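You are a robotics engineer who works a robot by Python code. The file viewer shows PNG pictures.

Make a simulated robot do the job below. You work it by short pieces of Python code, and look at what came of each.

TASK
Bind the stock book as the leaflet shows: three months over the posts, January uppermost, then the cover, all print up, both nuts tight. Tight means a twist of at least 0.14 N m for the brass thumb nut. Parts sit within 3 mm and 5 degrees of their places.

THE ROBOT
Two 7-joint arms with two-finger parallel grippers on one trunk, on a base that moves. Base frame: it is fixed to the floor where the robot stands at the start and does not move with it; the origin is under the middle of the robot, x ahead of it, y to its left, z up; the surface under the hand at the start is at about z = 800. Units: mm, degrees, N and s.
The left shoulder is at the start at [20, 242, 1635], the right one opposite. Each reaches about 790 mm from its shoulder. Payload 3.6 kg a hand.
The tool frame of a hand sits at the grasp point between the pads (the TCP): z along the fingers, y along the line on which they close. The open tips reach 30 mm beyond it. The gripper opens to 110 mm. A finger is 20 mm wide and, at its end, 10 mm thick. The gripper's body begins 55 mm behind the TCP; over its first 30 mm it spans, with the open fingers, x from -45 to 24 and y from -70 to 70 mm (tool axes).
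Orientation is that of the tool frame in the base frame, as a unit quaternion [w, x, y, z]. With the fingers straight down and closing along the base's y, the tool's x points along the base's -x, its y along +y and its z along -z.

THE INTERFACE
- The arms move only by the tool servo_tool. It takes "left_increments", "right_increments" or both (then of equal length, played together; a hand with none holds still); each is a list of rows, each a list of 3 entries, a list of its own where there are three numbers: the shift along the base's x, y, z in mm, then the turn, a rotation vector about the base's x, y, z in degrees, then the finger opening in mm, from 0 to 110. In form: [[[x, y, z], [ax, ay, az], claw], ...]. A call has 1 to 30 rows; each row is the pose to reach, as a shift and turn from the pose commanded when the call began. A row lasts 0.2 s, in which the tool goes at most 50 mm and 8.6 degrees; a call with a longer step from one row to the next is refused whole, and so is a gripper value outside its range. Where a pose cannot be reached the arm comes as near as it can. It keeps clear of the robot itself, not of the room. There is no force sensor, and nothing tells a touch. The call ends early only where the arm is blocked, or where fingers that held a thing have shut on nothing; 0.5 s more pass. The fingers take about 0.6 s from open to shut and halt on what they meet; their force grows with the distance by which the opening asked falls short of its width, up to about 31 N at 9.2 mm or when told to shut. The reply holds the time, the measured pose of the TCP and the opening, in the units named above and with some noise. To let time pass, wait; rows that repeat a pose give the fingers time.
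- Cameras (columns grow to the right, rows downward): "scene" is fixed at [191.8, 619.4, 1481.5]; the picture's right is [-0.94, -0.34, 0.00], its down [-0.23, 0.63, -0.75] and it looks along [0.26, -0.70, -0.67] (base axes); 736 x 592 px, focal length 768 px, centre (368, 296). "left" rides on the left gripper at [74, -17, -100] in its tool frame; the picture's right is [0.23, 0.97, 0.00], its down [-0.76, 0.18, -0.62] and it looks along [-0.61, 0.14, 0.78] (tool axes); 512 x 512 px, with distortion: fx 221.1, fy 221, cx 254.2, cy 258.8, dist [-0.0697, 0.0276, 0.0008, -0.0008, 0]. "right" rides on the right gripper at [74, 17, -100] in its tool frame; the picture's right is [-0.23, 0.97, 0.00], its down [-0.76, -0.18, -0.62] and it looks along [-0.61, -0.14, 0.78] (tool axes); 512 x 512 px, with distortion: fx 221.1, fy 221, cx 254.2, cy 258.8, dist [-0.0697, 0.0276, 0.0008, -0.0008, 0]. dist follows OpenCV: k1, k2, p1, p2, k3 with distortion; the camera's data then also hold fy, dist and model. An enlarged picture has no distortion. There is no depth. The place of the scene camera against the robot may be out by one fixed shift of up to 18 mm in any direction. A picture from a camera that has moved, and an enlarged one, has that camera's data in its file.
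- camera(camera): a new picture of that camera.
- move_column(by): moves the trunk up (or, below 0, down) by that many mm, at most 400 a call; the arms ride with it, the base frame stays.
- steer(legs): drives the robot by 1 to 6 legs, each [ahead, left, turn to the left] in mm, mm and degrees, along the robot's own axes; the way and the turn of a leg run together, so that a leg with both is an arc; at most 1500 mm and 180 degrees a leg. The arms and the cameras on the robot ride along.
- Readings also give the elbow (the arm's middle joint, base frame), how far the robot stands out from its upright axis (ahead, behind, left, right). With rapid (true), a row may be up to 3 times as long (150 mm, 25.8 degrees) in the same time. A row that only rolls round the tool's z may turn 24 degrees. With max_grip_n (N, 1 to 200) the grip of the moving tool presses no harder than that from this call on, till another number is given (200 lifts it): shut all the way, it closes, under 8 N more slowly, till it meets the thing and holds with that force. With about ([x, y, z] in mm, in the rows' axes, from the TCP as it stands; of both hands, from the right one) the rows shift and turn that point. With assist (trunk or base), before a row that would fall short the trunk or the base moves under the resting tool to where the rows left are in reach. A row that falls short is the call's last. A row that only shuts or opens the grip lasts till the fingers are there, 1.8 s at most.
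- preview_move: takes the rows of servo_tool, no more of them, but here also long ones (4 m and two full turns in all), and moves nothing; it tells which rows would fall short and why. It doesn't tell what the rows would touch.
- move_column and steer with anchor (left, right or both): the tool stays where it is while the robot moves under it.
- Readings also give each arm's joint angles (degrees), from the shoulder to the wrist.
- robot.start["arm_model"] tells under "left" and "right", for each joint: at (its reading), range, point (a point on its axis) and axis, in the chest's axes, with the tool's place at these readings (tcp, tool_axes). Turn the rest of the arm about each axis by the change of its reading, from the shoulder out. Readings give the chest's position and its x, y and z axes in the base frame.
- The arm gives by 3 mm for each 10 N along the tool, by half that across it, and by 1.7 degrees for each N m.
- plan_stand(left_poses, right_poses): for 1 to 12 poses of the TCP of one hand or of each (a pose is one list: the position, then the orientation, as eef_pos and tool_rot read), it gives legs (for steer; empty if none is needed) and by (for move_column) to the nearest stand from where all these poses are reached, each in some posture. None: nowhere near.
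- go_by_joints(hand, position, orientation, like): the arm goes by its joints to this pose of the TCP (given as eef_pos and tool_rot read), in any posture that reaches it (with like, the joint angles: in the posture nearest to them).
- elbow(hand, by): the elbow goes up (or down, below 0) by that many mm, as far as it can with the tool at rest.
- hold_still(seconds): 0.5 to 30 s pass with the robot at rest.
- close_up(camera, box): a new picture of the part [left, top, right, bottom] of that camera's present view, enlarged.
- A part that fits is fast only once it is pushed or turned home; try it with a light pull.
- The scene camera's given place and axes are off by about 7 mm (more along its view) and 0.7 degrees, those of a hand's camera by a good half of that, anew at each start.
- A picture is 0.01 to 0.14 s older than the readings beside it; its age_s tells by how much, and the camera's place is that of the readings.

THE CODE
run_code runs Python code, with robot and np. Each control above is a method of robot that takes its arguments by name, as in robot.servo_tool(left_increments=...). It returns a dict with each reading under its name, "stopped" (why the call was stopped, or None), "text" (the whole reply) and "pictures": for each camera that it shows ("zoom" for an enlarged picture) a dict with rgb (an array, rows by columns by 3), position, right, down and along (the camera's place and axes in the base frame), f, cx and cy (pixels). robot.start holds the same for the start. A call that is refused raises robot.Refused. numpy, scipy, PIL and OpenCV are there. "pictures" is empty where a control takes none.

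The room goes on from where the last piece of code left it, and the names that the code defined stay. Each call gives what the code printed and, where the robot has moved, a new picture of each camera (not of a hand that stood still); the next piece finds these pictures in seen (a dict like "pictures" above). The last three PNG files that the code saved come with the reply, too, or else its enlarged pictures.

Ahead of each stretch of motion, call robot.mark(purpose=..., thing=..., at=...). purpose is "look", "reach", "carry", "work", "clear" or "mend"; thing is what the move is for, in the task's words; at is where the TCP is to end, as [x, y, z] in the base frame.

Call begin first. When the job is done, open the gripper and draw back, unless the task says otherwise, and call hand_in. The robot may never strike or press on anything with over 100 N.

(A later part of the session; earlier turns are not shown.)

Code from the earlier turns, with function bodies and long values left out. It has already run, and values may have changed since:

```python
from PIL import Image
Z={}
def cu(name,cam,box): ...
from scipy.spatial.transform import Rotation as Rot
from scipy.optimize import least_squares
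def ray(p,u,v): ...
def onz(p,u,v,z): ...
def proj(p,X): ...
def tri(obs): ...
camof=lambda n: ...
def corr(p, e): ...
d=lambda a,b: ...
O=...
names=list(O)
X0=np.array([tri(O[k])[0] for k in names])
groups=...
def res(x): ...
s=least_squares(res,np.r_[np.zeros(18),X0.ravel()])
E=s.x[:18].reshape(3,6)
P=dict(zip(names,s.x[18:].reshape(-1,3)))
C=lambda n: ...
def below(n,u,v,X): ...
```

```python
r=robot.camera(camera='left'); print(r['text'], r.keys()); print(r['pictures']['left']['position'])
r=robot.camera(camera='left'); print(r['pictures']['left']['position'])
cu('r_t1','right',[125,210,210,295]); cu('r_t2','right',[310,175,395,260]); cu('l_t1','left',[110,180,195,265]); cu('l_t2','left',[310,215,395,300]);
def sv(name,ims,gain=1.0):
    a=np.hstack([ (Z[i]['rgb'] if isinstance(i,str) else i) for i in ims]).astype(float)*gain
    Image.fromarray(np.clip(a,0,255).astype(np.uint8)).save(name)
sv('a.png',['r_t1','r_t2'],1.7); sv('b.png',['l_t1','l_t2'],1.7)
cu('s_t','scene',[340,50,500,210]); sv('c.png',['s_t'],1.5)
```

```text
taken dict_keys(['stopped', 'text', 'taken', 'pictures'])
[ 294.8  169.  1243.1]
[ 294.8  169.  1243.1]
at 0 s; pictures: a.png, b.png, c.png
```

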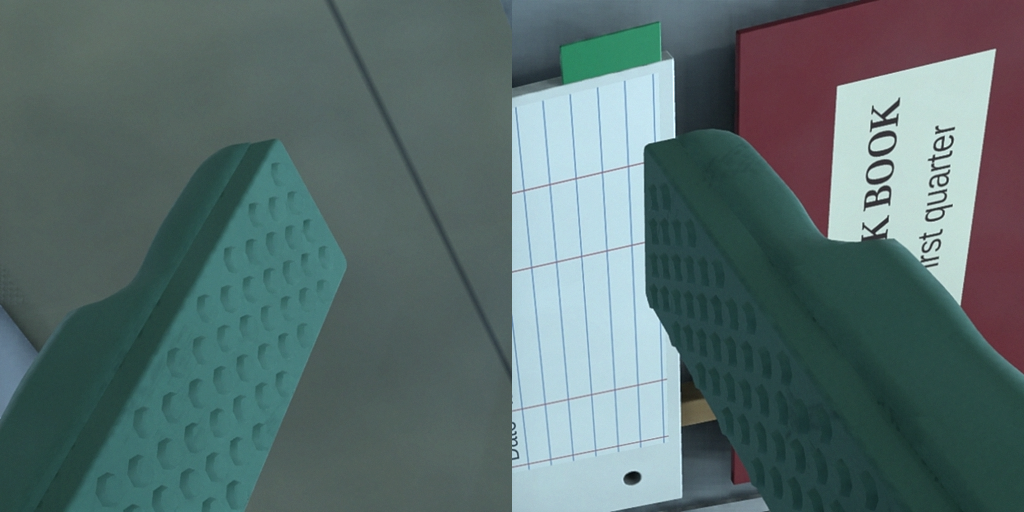

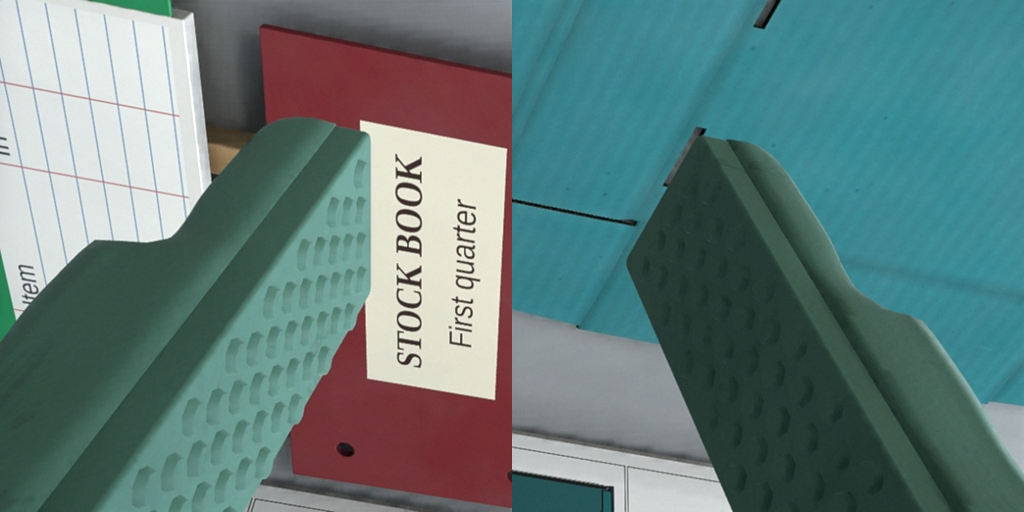

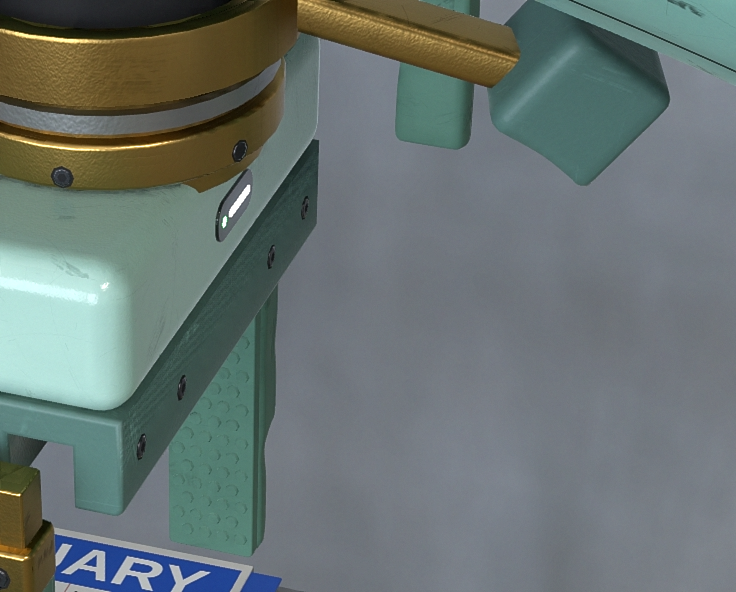

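```python
def Rq(q): return Rot.from_quat([q[1],q[2],q[3],q[0]])
def qR(R): x,y,z,w=R.as_quat(); return [float(w),float(x),float(y),float(z)]
st=robot.start
TL=(np.array(st['left_eef_pos']),Rq(st['left_tool_rot'])); TR=(np.array(st['right_eef_pos']),Rq(st['right_tool_rot']))
FO=[('r_t1',277,138,'r',(10,-55,30)),('r_t1',348,263,'r',(-10,-55,30)),('r_t2',132,146,'r',(10,55,30)),('r_t2',134,299,'r',(-10,55,30)),
('l_t1',371,132,'l',(10,-55,30)),('l_t1',371,287,'l',(-10,-55,30)),('l_t2',192,136,'l',(10,55,30)),('l_t2',113,263,'l',(-10,55,30)),
('s_t',252,556,'l',(10,-55,30)),('s_t',169,539,'l',(-10,-55,30))]
def res(x):
    E=x[:18].reshape(3,6); dT=x[18:24].reshape(2,3); X=x[24:].reshape(-1,3); r=[]
    C={n:corr(Z[n],E[camof(n)]) for n in Z}
    for n,u,v,h,t in FO:
        T=TL if h=='l' else TR
        r+=list((proj(C[n],T[0]+dT[int(h=='l')]+T[1].apply(t))-[u,v])/2.0)
    for i,k in enumerate(names):
        for n,u,v in O[k]: r+=list((proj(C[n],X[i])-[u,v])/.7)
    for g in groups:
        z=np.array([X[names.index(k),2] for k in g]); r+=list((z-z.mean())/0.15)
    r+=list(E[0,:3]/10)+list(E[0,3:]/0.6)+list(dT.ravel()/0.7)
    for j in (1,2): r+=list(E[j,:3]/3)+list(E[j,3:]/0.4)
    return np.array(r)
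s=least_squares(res,np.r_[np.zeros(24),X0.ravel()])
E=s.x[:18].reshape(3,6)
print(E,s.x[18:24],np.std(s.fun),np.abs(s.fun).max(), s.fun[:20]*2)
P=dict(zip(names,s.x[24:].reshape(-1,3)))
for k in P: print(k,P[k])
for m in('feb','mar','jan','cov'): print(m,d(m+'c1',m+'c2'),d(m+'c3',m+'c4'),d(m+'c2',m+'c3'),d(m+'c1',m+'c4'),d(m+'h1',m+'h2'))
print(d('b_farL','b_nearL'),d('b_farL','b_farR'),d('postfar','postnear'))
def toolplane(n,u,v,T,ax,val):
    o,dd=ray(C(n),u,v); o=T[1].inv().apply(o-T[0]); dd=T[1].inv().apply(dd); return o+dd*(val-o[ax])/dd[ax]
for uv in [(122,514),(122,420),(318,227),(318,140),(318,40),(135,280)]: print(uv,toolplane('s_t',*uv,TL,0,24))
for uv in [(0,385),(485,333),(433,256),(43,315)]: print(uv,toolplane('r_fing',*uv,TR,0,24))
for uv in [(95,240),(165,240),(290,118),(0,343)]: print(uv,toolplane('l_t1',*uv,TL,0,10))
```

```text
[[-1.37  5.61 -0.87 -0.3  -0.38 -0.02]
 [ 4.39  1.95 -2.02  0.21  0.32  0.19]
 [-5.1  -5.54  5.94  0.1   0.2  -0.13]] [ 0.35  0.24  0.34 -0.45 -0.22 -0.03] 0.795145626991301 3.7090093628218312 [ 0.15 -2.96  1.07  3.63 -0.54 -2.87 -0.86  2.3   1.66 -4.28  1.32  7.42 -2.25 -4.38 -0.28  2.64  1.79 -0.52  0.59 -1.09]
b_farL [434.39 135.01 805.15]
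b_nearL [321.98 132.04 805.1 ]
b_nearR [327.25 -73.73 805.2 ]
b_farR [439.54 -70.9  805.18]
postfar [413.32 116.9  841.49]
postnear [343.99 115.14 841.44]
postfar0 [413.52 116.78 805.3 ]
postnear0 [344.   115.01 805.36]
nutA [ 431.48 -106.85  813.65]
nutB [ 408.68 -181.56  813.65]
febh1 [650.08 166.82 823.62]
febh2 [648.46 236.24 823.61]
febc1 [665.91 147.64 823.6 ]
febc2 [663.46 256.2  823.69]
febc3 [475.47 251.84 823.61]
febc4 [478.1  143.3  823.51]
marh1 [655.85 -98.9  823.62]
marh2 [654.36 -29.51 823.64]
marc1 [ 671.9  -118.27  823.57]
marc2 [669.42  -9.58 823.63]
marc3 [481.63 -13.67 823.66]
marc4 [ 483.85 -122.35  823.61]
janh1 [ 658.64 -231.74  823.66]
janh2 [ 657.31 -162.34  823.66]
janc1 [ 674.93 -251.28  823.57]
janc2 [ 672.36 -142.6   823.58]
janc3 [ 484.54 -146.62  823.68]
janc4 [ 487.08 -255.4   823.64]
covh1 [653.02  33.85 819.47]
covh2 [651.45 103.32 819.46]
covc1 [670.96  12.72 819.49]
covc2 [668.23 125.23 819.45]
covc3 [477.03 121.08 819.43]
covc4 [480.05   8.44 819.45]
feb 108.6 108.6 188.0 187.9 69.4
mar 108.7 108.7 187.8 188.1 69.4
jan 108.7 108.8 187.9 187.9 69.4
cov 112.5 112.7 191.2 191.0 69.5
112.4 206.0 69.3
(122, 514) [ 24.    57.39 -55.99]
(122, 420) [ 24.    56.52 -74.5 ]
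(318, 227) [ 24.   -51.7  -55.25]
(318, 140) [ 24.   -49.84 -75.02]
(318, 40) [ 24.   -47.81 -96.52]
(135, 280) [ 24.    49.46 -97.36]
(0, 385) [ 24.   -49.28 -74.89]
(485, 333) [ 24.    50.87 -76.33]
(433, 256) [ 24.    52.76 -57.14]
(43, 315) [ 24.   -50.72 -55.89]
(95, 240) [ 10.   -69.1    1.02]
(165, 240) [ 10.   -64.43   3.04]
(290, 118) [ 10.   -63.06  29.23]
(0, 343) [ 10.   -68.77 -14.5 ]
at 0 s; pictures: none, as the robot has not moved
```

```python
zt=802.1
print('near rail',onz(C('s_rack'),212,473,zt),onz(C('s_rack'),145,452,zt),'top',onz(C('s_rack'),200,423,zt+14))
print('far rail',onz(C('s_rack2'),313,447,zt),onz(C('s_rack2'),247,428,zt),'top',onz(C('s_rack2'),231,380,zt+14))
print('rails at mar',onz(C('s_c'),104,340,zt+14),onz(C('s_c'),150,350,zt+14),onz(C('s_h2'),548,90,zt+14),onz(C('s_h2'),596,100,zt+14))
print('leaflet',onz(C('s_h1'),352,128,zt),onz(C('s_rack2'),148,70,zt))
Z['s0']=st['pictures']['scene'];Z['r0']=st['pictures']['right'];Z['l0']=st['pictures']['left']
print('table',onz(C('r0'),173,112,zt),onz(C('r0'),510,3,zt),onz(C('r0'),215,210,zt),onz(C('s0'),512,234,zt))
def Rhand(yaw,pitch,up=True):
    z=Rot.from_euler('ZY',[yaw,pitch],degrees=True)
    M=np.array([[0,0,1],[1,0,0],[0,1,0]],float) if up else np.array([[0,0,1],[-1,0,0],[0,-1,0]],float)
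    return z*Rot.from_matrix(M)
def pose(p,R): return [float(a) for a in p]+qR(R)
for up in (True,False):
    rp=[pose([478,y,860],Rhand(1,9,up)) for y in(-68,200,-205,65)]+[pose([435,y,865],Rhand(1,9,up)) for y in(200,-205)]+[pose([383,-63,855],Rhand(91,8,up)),pose([383,-63,890],Rhand(91,6,up)),pose([383,-110,870],Rhand(91,18,up))]
    lp=[pose(p,TL[1]) for p in([409,-185,833],[432,-108,833],[414,118,880],[344,117,880])]
    print(up,robot.plan_stand(right_poses=rp)['text'])
    print(up,robot.plan_stand(right_poses=rp,left_poses=lp)['text'])
```

```text
near rail [521.67 256.79 802.1 ] [534.44 257.03 802.1 ] top [521.65 256.48 816.1 ]
far rail [621.14 258.73 802.1 ] [633.41 259.25 802.1 ] top [632.18 259.74 816.1 ]
rails at mar [538.66   6.38 816.1 ] [527.06   5.79 816.1 ] [637.51   8.54 816.1 ] [625.01   7.76 816.1 ]
leaflet [ 695.99 -220.96  802.1 ] [694.05 201.07 802.1 ]
table [ 305.52 -272.41  802.1 ] [303.45 208.83 802.1 ] [ 492.46 -262.79  802.1 ] [ 305.06 -272.34  802.1 ]
True legs: [[0.0, 75.0, 0.0]]
by: -500.0
True legs: None
by: None
False legs: [[0.0, 75.0, 0.0]]
by: -500.0
False legs: None
by: None
at 0 s; pictures: scene
```

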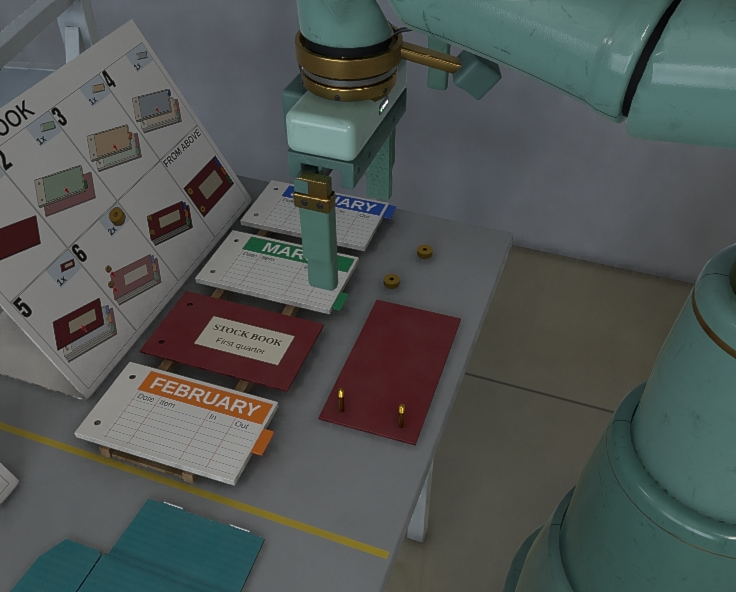

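```python
AM=st['arm_model']
def fk(h,q,full=False):
    m=AM[h]; R=np.eye(3); t=np.zeros(3); pts=[]
    for i in range(7):
        a=np.array(m['axis'][i]); a/=np.linalg.norm(a); p=np.array(m['point'][i])
        pts.append(R@p+t)
        Ri=Rot.from_rotvec(a*np.radians(q[i]-m['at'][i])).as_matrix()
        t=R@(p-Ri@p)+t; R=R@Ri
    pos=R@np.array(m['tcp'])+t; Rt=R@np.array(m['tool_axes']).T
    return (pos,Rt,np.array(pts)) if full else (pos,Rt)
def ik(h,p,R,q0,chest,wmid=0.02):
    rg=np.array(AM[h]['range']); p=np.array(p,float)-chest; Rm=R.as_matrix()
    def f(q):
        a,b=fk(h,q)
        return np.r_[a-p,5*np.degrees(Rot.from_matrix(b@Rm.T).as_rotvec()),wmid*(q-q0)]
    s=least_squares(f,np.clip(q0,rg[:,0]+3.01,rg[:,1]-3.01),bounds=(rg[:,0]+3,rg[:,1]-3))
    return s.x,np.linalg.norm(s.fun[:6])
up=True
named={'mar':pose([478,-68,860],Rhand(1,9)),'feb':pose([478,200,860],Rhand(1,9)),'jan':pose([478,-205,860],Rhand(1,9)),'cov':pose([478,65,860],Rhand(1,9)),'place':pose([383,-63,855],Rhand(91,8))}
for k,v in named.items(): print(k,robot.plan_stand(right_poses=[v])['text'].replace('\n',' '))
for p in([409,-185,833],[432,-108,833],[414,118,865],[344,117,865]):
    print(p,'L',robot.plan_stand(left_poses=[pose(p,TL[1])])['text'].replace('\n',' '),'R',robot.plan_stand(right_poses=[pose(p,TL[1])])['text'].replace('\n',' '))
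rv=np.degrees((Rhand(1,9)*TR[1].inv()).as_rotvec())
print(rv)
print(robot.preview_move(right_increments=[[[60,87,-270],rv.tolist(),90]])['text'])
cu('s_rob','scene',[400,200,736,592]);
```

```text
mar legs: [] by: -400.0
feb legs: [[0.0, 75.0, 0.0]] by: -500.0
jan legs: [] by: -400.0
cov legs: [] by: -500.0
place legs: [] by: -400.0
[409, -185, 833] L legs: [[75.0, -75.0, 0.0]] by: -500.0 R legs: [] by: -400.0
[432, -108, 833] L legs: [] by: -600.0 R legs: [] by: -400.0
[414, 118, 865] L legs: [] by: -300.0 R legs: [] by: -600.0
[344, 117, 865] L legs: [] by: -300.0 R legs: [] by: -500.0
[ 63.11 -62.02 -72.47]
right hand would fall short: row 1 (row 1: the arm is stretched; short by 122.0 mm and 48.0 degrees; the last pose is in reach with the trunk moved by -300.0 mm; with assist the robot looks for a place from which the rows are in reach)
at 0 s; pictures: scene, 054_zoom.png
```

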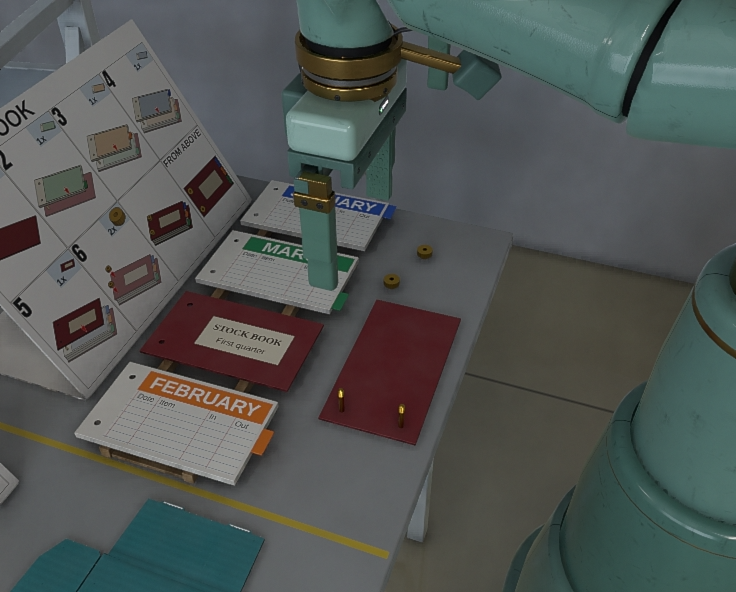

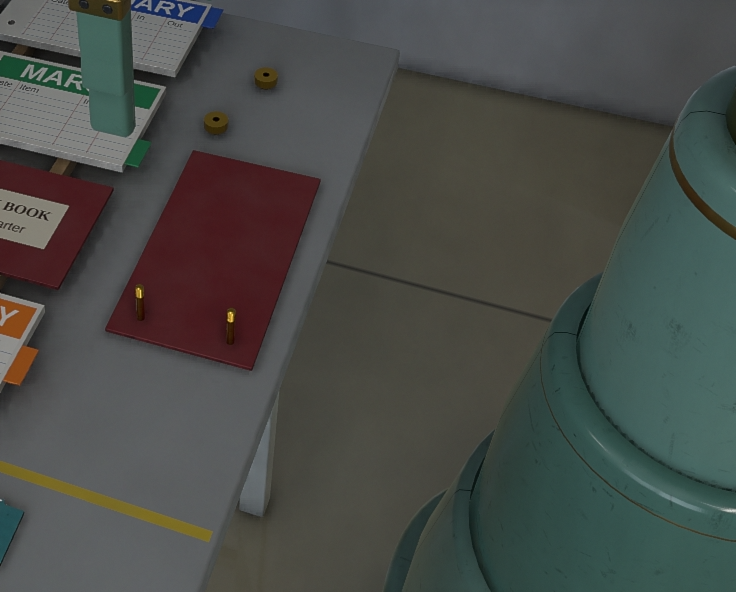

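```python
from scipy.spatial.transform import Slerp
def trace(h,q,wps,chest,n=8,show=True):
    p0,R0=fk(h,q); p0=p0+chest; R0=Rot.from_matrix(R0)
    for nm,p1,R1 in wps:
        p1=np.array(p1,float); sl=Slerp([0,1],Rot.concatenate([R0,R1])); worst=0
        for t in np.linspace(0,1,n+1)[1:]:
            q,e=ik(h,p0+(p1-p0)*t,sl(t),q,chest); worst=max(worst,e)
        if show: print(f'{nm:7s}',np.round(q),'err',round(worst,1),'elbow',np.round(fk(h,q,True)[2][3]+chest))
        p0,R0=p1,R1
    return q
Rdown=Rq([0,0,1,0])
RLpark=Rot.from_euler('x',-35,degrees=True)*Rot.from_euler('z',-90,degrees=True)*Rdown
print(RLpark.as_matrix().T)
for up in (True,False):
  for dy,dz in[(100,-460)]:
    print(up,dy,dz)
    q=trace('right',np.array(AM['right']['at']),[('turn',[430,-68,930],Rhand(1,15,up))],np.array([0,dy,1634.5-200]))
    ch=np.array([0,dy,1634.5+dz])
    q,_=ik('right',[430,-68,930],Rhand(1,15,up),q,ch)
    w=[]
    for nm,y in(('mar',-68),('feb',200),('jan',-205),('cov',65)):
        w+=[(nm+'0',[430,y,865],Rhand(1,9,up)),(nm,[478,y,860],Rhand(1,9,up)),('place',[383,-63,855],Rhand(91,8,up))]
    trace('right',q,w,ch,n=5)
q=trace('left',np.array(AM['left']['at']),[('turn',[400,365,930],RLpark)],np.array([0,100,1634.5-200]))
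q,e=ik('left',[400,365,930],RLpark,q,ch);print(q,e,fk('left',q,True)[2][3]+ch)
```

```text
[[-0.    0.82 -0.57]
 [ 1.    0.   -0.  ]
 [ 0.   -0.57 -0.82]]
True 100 -460
turn    [-9. -4. -8. 74. 35. 14. 45.] err 0.0 elbow [  -1. -117. 1123.]
mar0    [-18. -14.  -4. 117.   3. -21.  83.] err 0.0 elbow [-47. -64. 878.]
mar     [ -9. -14.  -2. 108.   3. -21.  83.] err 0.0 elbow [  2. -64. 872.]
place   [ 54.  54. -94.  85. -23.  64. 127.] err 0.0 elbow [ 187. -376. 1050.]
feb0    [ -1. -20. -44.  86. -67. -52. 169.] err 13.4 elbow [ 36. -16. 888.]
feb     [  8. -20. -41.  79. -62. -50. 169.] err 18.5 elbow [ 79. -17. 893.]
place   [ 38.  52. -69.  85. -42.  67. 138.] err 0.0 elbow [ 158. -371. 1012.]
jan0    [-18.  24.  -4. 117. -15. -23. 139.] err 0.0 elbow [ -41. -269.  895.]
jan     [ -8.  25.  -8. 108. -13. -23. 138.] err 0.0 elbow [   7. -269.  888.]
place   [ 33.  51. -62.  85. -48.  69. 141.] err 0.0 elbow [ 150. -368. 1001.]
cov0    [ -1.   3. -44. 105. -49. -56. 169.] err 0.0 elbow [  34. -137.  862.]
cov     [  6.   1. -41.  97. -47. -52. 169.] err 0.0 elbow [  73. -128.  866.]
place   [ 33.  51. -62.  85. -47.  69. 141.] err 0.0 elbow [ 150. -368. 1001.]
False 100 -460
turn    [ 18.  27. -76.  74. -48. -65.  48.] err 0.0 elbow [ 117. -257. 1160.]
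mar0    [ 24.  42. -73. 117. -25. -81.  27.] err 0.0 elbow [ 130. -332.  951.]
mar     [ 30.  40. -73. 108. -23. -75.  26.] err 0.0 elbow [ 155. -319.  955.]
place   [  79.   47. -133.   85. -135.  -68.  140.] err 0.0 elbow [ 241. -354. 1110.]
feb0    [  38.   -4.  -90.   82.  -10. -104.   35.] err 0.0 elbow [211. -89. 932.]
feb     [ 43.  -6. -90.  72. -10. -96.  36.] err 0.0 elbow [230. -80. 951.]
place   [  84.   42. -144.   85. -124.  -72.  136.] err 0.0 elbow [ 259. -338. 1126.]
jan0    [  64.   63. -121.  117.  -23.  -84.   62.] err 0.0 elbow [ 161. -408. 1088.]
jan     [  67.   58. -120.  108.  -21.  -78.   62.] err 0.0 elbow [ 186. -392. 1087.]
place   [  84.   42. -144.   85. -124.  -72.  136.] err 0.0 elbow [ 259. -338. 1126.]
cov0    [  45.   20.  -97.  105.   -4. -108.   43.] err 0.0 elbow [ 230. -221.  956.]
cov     [  50.   18.  -97.   97.   -3. -100.   43.] err 0.0 elbow [ 249. -212.  974.]
place   [  84.   42. -144.   85. -124.  -72.  136.] err 0.0 elbow [ 259. -338. 1126.]
turn    [ 15.  24. -11.  67.  91. -97. -66.] err 0.0 elbow [ 122.  463. 1164.]
[  29.13   51.95  -23.52  104.83  125.77 -109.26  -22.53] 0.01061443685747523 [ 140.98  580.27 1011.82]
at 0 s; pictures: none, as the robot has not moved
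```

```python
LOG=[]
S={}
def upd(r,quiet=False):
    global S
    S={k:v for k,v in r.items() if k not in('pictures','arm_model')}
    LOG.append(S)
    if not quiet:
        print('t',S['t'],'stopped',S['stopped'])
        for h in('left','right'): print(' ',h,S[h+'_eef_pos'],S[h+'_tool_rot'],S[h+'_gripper_width'],S[h+'_joint angles'],S[h+'_elbow'])
    return r
def T(h): return np.array(S[h+'_eef_pos'],float),Rq(S[h+'_tool_rot'])
upd(st,True)
ZS={n:0 for n in Z}
def cu(name,cam,box):
    r=robot.close_up(camera=cam,box=[int(round(b)) for b in box]); Z[name]=r['pictures']['zoom']; ZS[name]=len(LOG)-1; return Z[name]
def full(name,cam):
    Z[name]=robot.camera(camera=cam)['pictures'][cam]; ZS[name]=len(LOG)-1; return Z[name]
CAM={'s':'scene','r':'right','l':'left'}
def look(name,X,half=None):
    cam=CAM[name[0]]; p=corr(robot.camera(camera=cam)['pictures'][cam],E[camof(name)])
    u,v=proj(p,X); H,W=p['rgb'].shape[:2]
    hy=half or (50 if cam=='scene' else 43); hx=hy*W/H
    if not(0<u<W and 0<v<H) or (np.array(X)-p['position'])@p['along']<0: print(name,'out of view',u,v); return None
    u=np.clip(u,hx,W-hx); v=np.clip(v,hy,H-hy)
    return cu(name,cam,[u-hx,v-hy,u+hx,v+hy])
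def mountcheck():
    for h in('left','right'):
        p=robot.camera(camera=h)['pictures'][h]; t,R=T(h); print(h,R.inv().apply(p['position']-t),R.inv().apply(p['along'])*100)
ctr=lambda m:np.mean([P[m+c] for c in('c1','c2','c3','c4')],0)
def survey(tag,half=60):
    for c in 'rl':
        for m in('jan','mar','cov','feb'): look(f'{c}_{tag}_{m}',ctr(m),half)
        look(f'{c}_{tag}_posts',(P['postfar']+P['postnear'])/2,half)
mountcheck()
robot.mark(purpose='reach',thing='March',at=[381,-55,933])
r=upd(robot.steer(legs=[[0,100,0]])); print(r['text']); mountcheck(); survey('a')
r=upd(robot.move_column(by=-200)); print(r['text']); mountcheck(); survey('b',80)
sv('a.png',['r_b_mar'])
```

```text
left [  73.5  -14.9 -100.7] [-60.67  14.11  78.23]
right [ 75.3   14.8  -98.73] [-60.66 -14.15  78.24]
t 1.5 stopped None
  left [367.8, 283.7, 1141.7] [0.0, -0.001, 1.0, 0.001] 109.9 [7.4, 4.5, -15.3, 90.2, 46.4, -118.5, 55.4] [86.2, 359.4, 1330.6]
  right [381.8, -59.0, 1133.1] [0.0, -0.001, 1.0, 0.0] 110.0 [9.1, -3.9, -11.1, 84.1, 36.0, -115.0, 49.6] [101.3, -113.7, 1334.7]
t: 1.5
left_eef_pos: [367.8, 283.7, 1141.7]
left_tool_rot: [0.0, -0.001, 1.0, 0.001]
left_gripper_width: 109.9
left_joint angles: [7.4, 4.5, -15.3, 90.2, 46.4, -118.5, 55.4]
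left_elbow: [86.2, 359.4, 1330.6]
right_eef_pos: [381.8, -59.0, 1133.1]
right_tool_rot: [0.0, -0.001, 1.0, 0.0]
right_gripper_width: 110.0
right_joint angles: [9.1, -3.9, -11.1, 84.1, 36.0, -115.0, 49.6]
right_elbow: [101.3, -113.7, 1334.7]
trunk travel left (down, up): [-748.0, 15.0]
robot x, y, heading: [3.6, 98.4, 0.3]
stands out: [440.0, 270.0, 315.0, 301.0]
chest position: [0.3, 97.5, 1635.0]
chest axes: [[1.0, 0.0018, 0.0001], [-0.0018, 1.0, 0.0015], [-0.0001, -0.0015, 1.0]]
left [  74.03  -16.65 -100.33] [-60.62  14.    78.29]
right [ 74.66  18.25 -99.3 ] [-60.69 -13.94  78.24]
l_a_jan out of view -2.2522036750014536 199.38382024095503
t 4.5 stopped None
  left [367.3, 285.0, 941.6] [0.0, -0.001, 1.0, 0.0] 109.9 [7.2, 4.4, -15.1, 91.6, 46.3, -119.0, 55.6] [86.9, 358.8, 1129.5]
  right [381.0, -56.7, 933.6] [0.0, -0.001, 1.0, -0.001] 110.0 [8.9, -4.0, -11.0, 85.6, 36.1, -115.6, 49.7] [97.4, -113.5, 1128.3]
t: 4.5
left_eef_pos: [367.3, 285.0, 941.6]
left_tool_rot: [0.0, -0.001, 1.0, 0.0]
left_gripper_width: 109.9
left_joint angles: [7.2, 4.4, -15.1, 91.6, 46.3, -119.0, 55.6]
left_elbow: [86.9, 358.8, 1129.5]
right_eef_pos: [381.0, -56.7, 933.6]
right_tool_rot: [0.0, -0.001, 1.0, -0.001]
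right_gripper_width: 110.0
right_joint angles: [8.9, -4.0, -11.0, 85.6, 36.1, -115.6, 49.7]
right_elbow: [97.4, -113.5, 1128.3]
trunk travel left (down, up): [-548.0, 215.0]
robot x, y, heading: [3.6, 98.2, 0.3]
stands out: [440.0, 270.0, 316.0, 299.0]
chest position: [5.7, 100.1, 1435.6]
chest axes: [[0.9999, 0.0019, -0.0153], [-0.0019, 1.0, 0.0], [0.0153, 0.0, 0.9999]]
left [  72.73  -17.25 -102.2 ] [-60.78  14.12  78.14]
right [ 73.37  16.55 -98.93] [-60.6  -14.04  78.3 ]
l_b_jan out of view -213.2629693441587 260.4193882476734
l_b_mar out of view -31.02458077606036 276.0139148477022
at 4 s; pictures: scene, right, left, a.png
```

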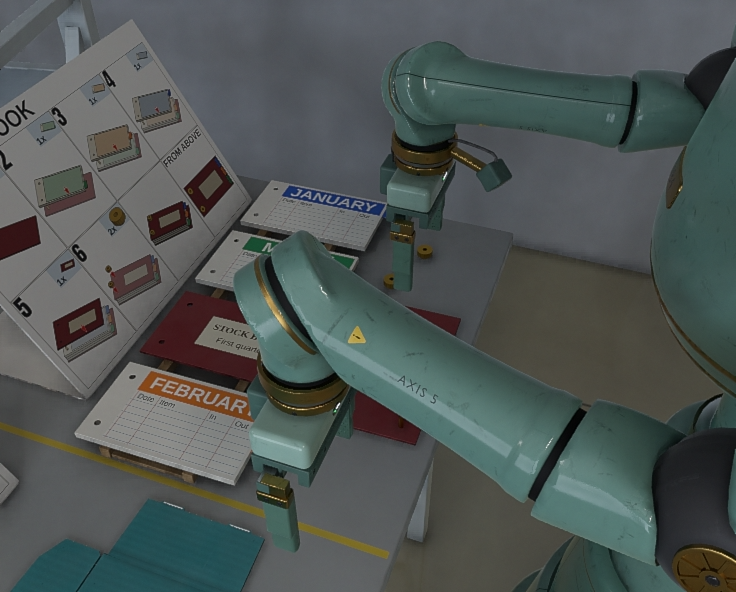

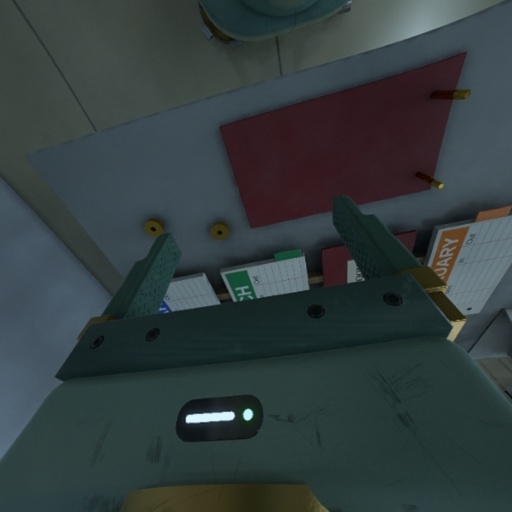

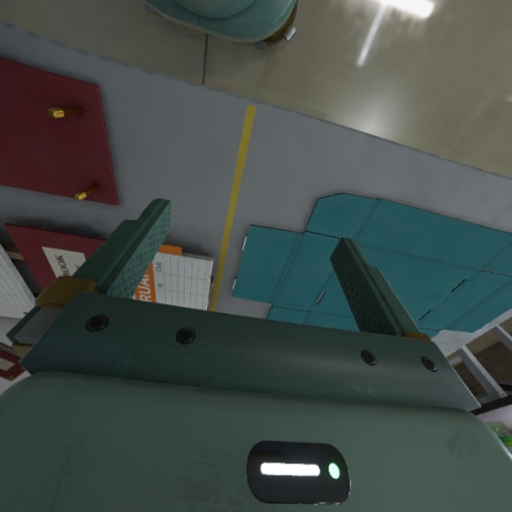

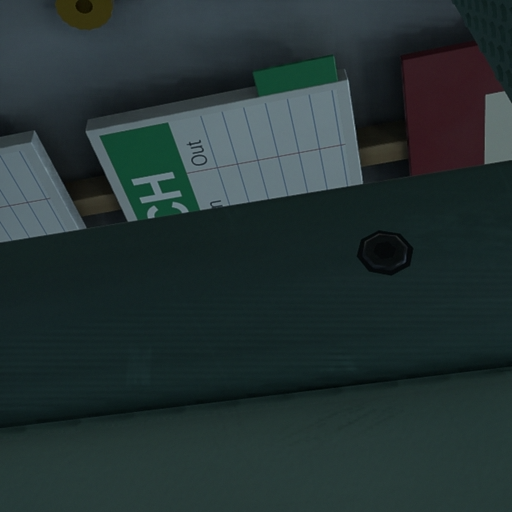

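```python
MNT={'r':np.array([74,17,-100.]),'l':np.array([74,-17,-100.])}
for n in('r0','r_a_mar','r_b_mar','l0','l_a_feb','l_b_feb'):
    h=CAM[n[0]]; s_=LOG[ZS[n]]; R=Rq(s_[h+'_tool_rot']); print(n,Z[n]['position']-R.apply(MNT[n[0]]),s_[h+'_eef_pos'],Z[n]['along']*100)
look('r_b_nuts',(P['nutA']+P['nutB'])/2,55)
look('s_b_rf',[381,-57,915],60); look('s_b_lf',[367,285,915],80)
sv('a.png',['r_b_posts','r_b_nuts','l_b_posts'],1.3); sv('b.png',['r_a_posts','l_a_posts','l_b_feb'],1.3); sv('c.png',['s_b_rf','s_b_lf'],1.4)
```

```text
r0 [ 380.2  -157.6  1131.33] [381.5, -155.4, 1132.6] [ 60.66 -14.31 -78.21]
r_a_mar [ 381.13  -57.75 1132.4 ] [381.8, -59.0, 1133.1] [ 60.72 -13.82 -78.24]
r_b_mar [381.63 -57.15 932.53] [381.0, -56.7, 933.6] [ 60.63 -14.08 -78.27]
l0 [ 368.8  186.  1143.1] [368.3, 183.9, 1142.4] [ 60.67  14.11 -78.23]
l_a_feb [ 367.77  284.05 1142.03] [367.8, 283.7, 1141.7] [ 60.59  14.28 -78.26]
l_b_feb [368.57 284.75 943.8 ] [367.3, 285.0, 941.6] [ 60.75  14.24 -78.14]
at 4 s; pictures: a.png, b.png, c.png
```

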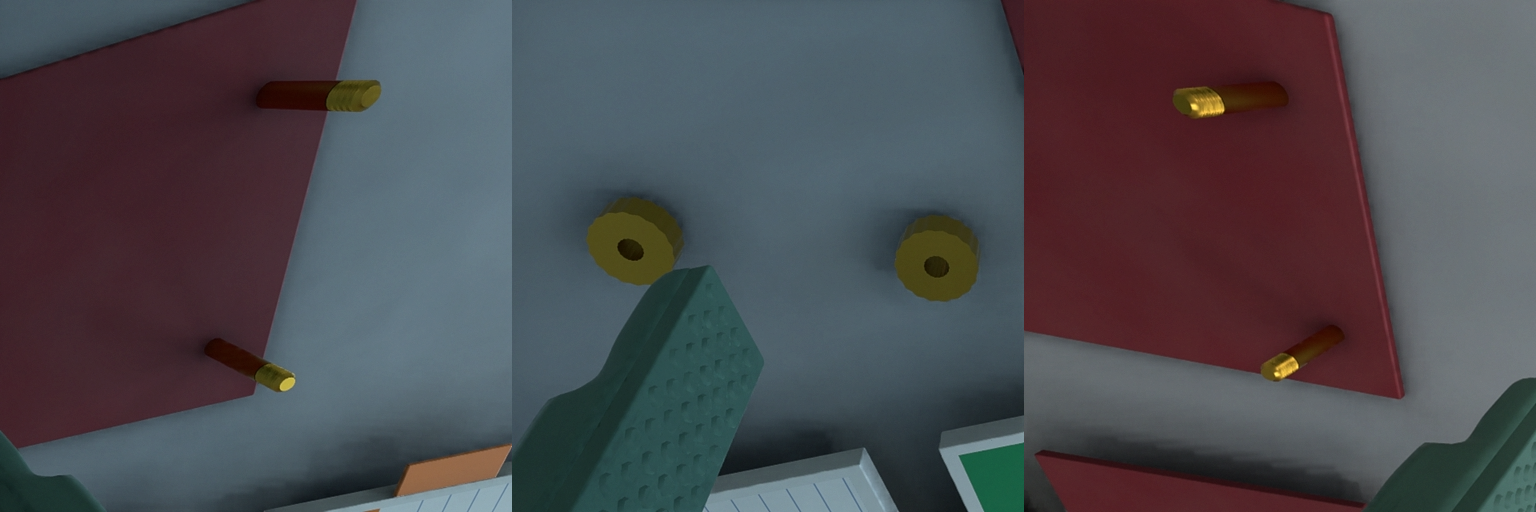

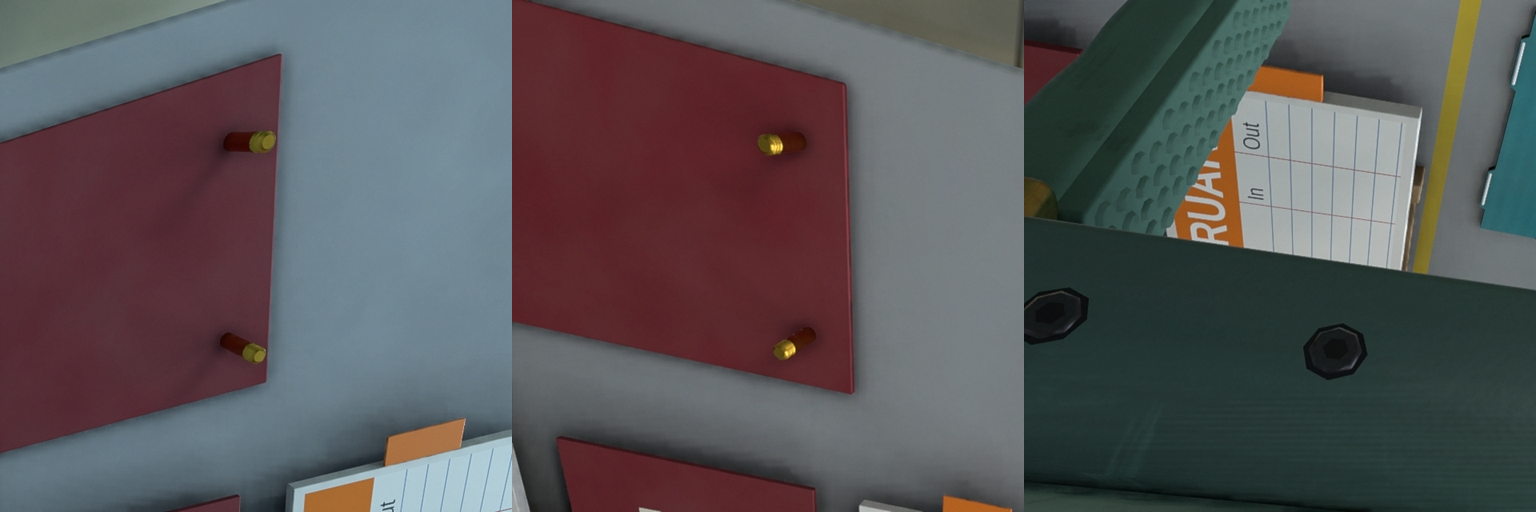

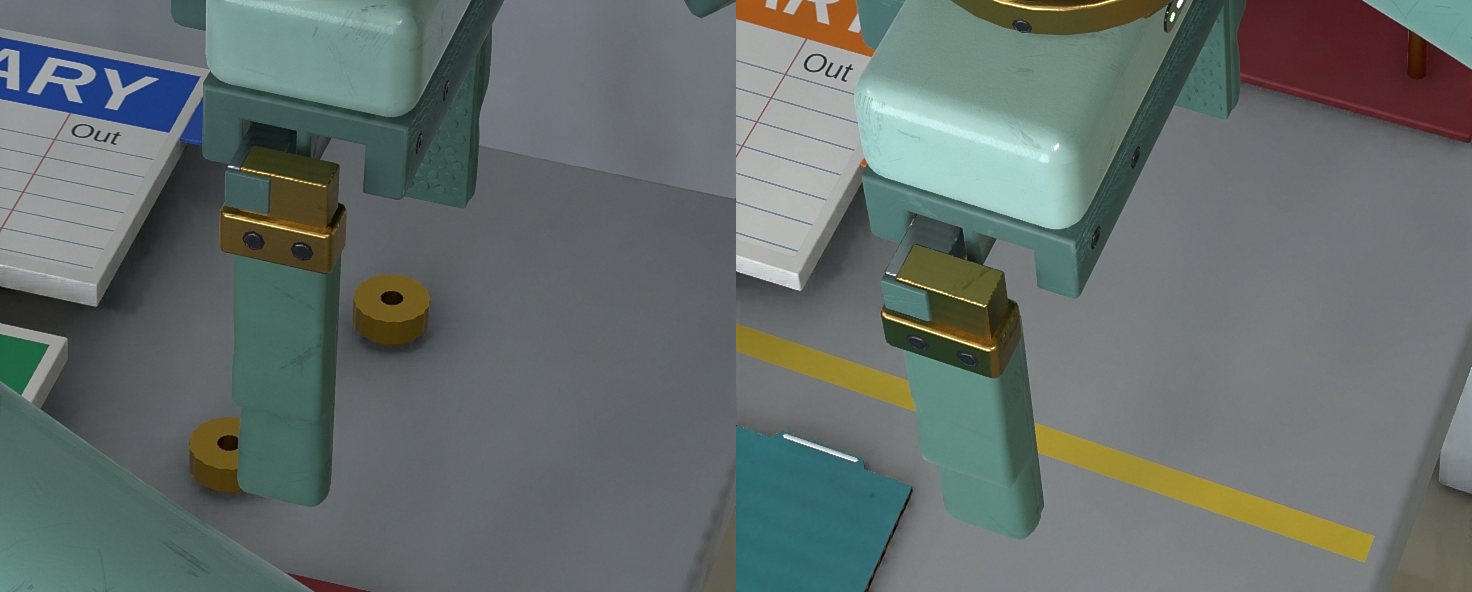

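```python
cu('r_sc1','right',[75,290,175,390]);cu('r_sc2','right',[300,250,410,360]);cu('l_sc2','left',[350,310,455,415])
sv('a.png',['r_sc1','r_sc2','l_sc2'],2.5); sv('b.png',['r_a_jan','r_a_mar','r_a_feb'],1.3); sv('c.png',['l_a_feb','r_b_feb','r_b_jan'],1.3)
```

```text
at 4 s; pictures: a.png, b.png, c.png
```

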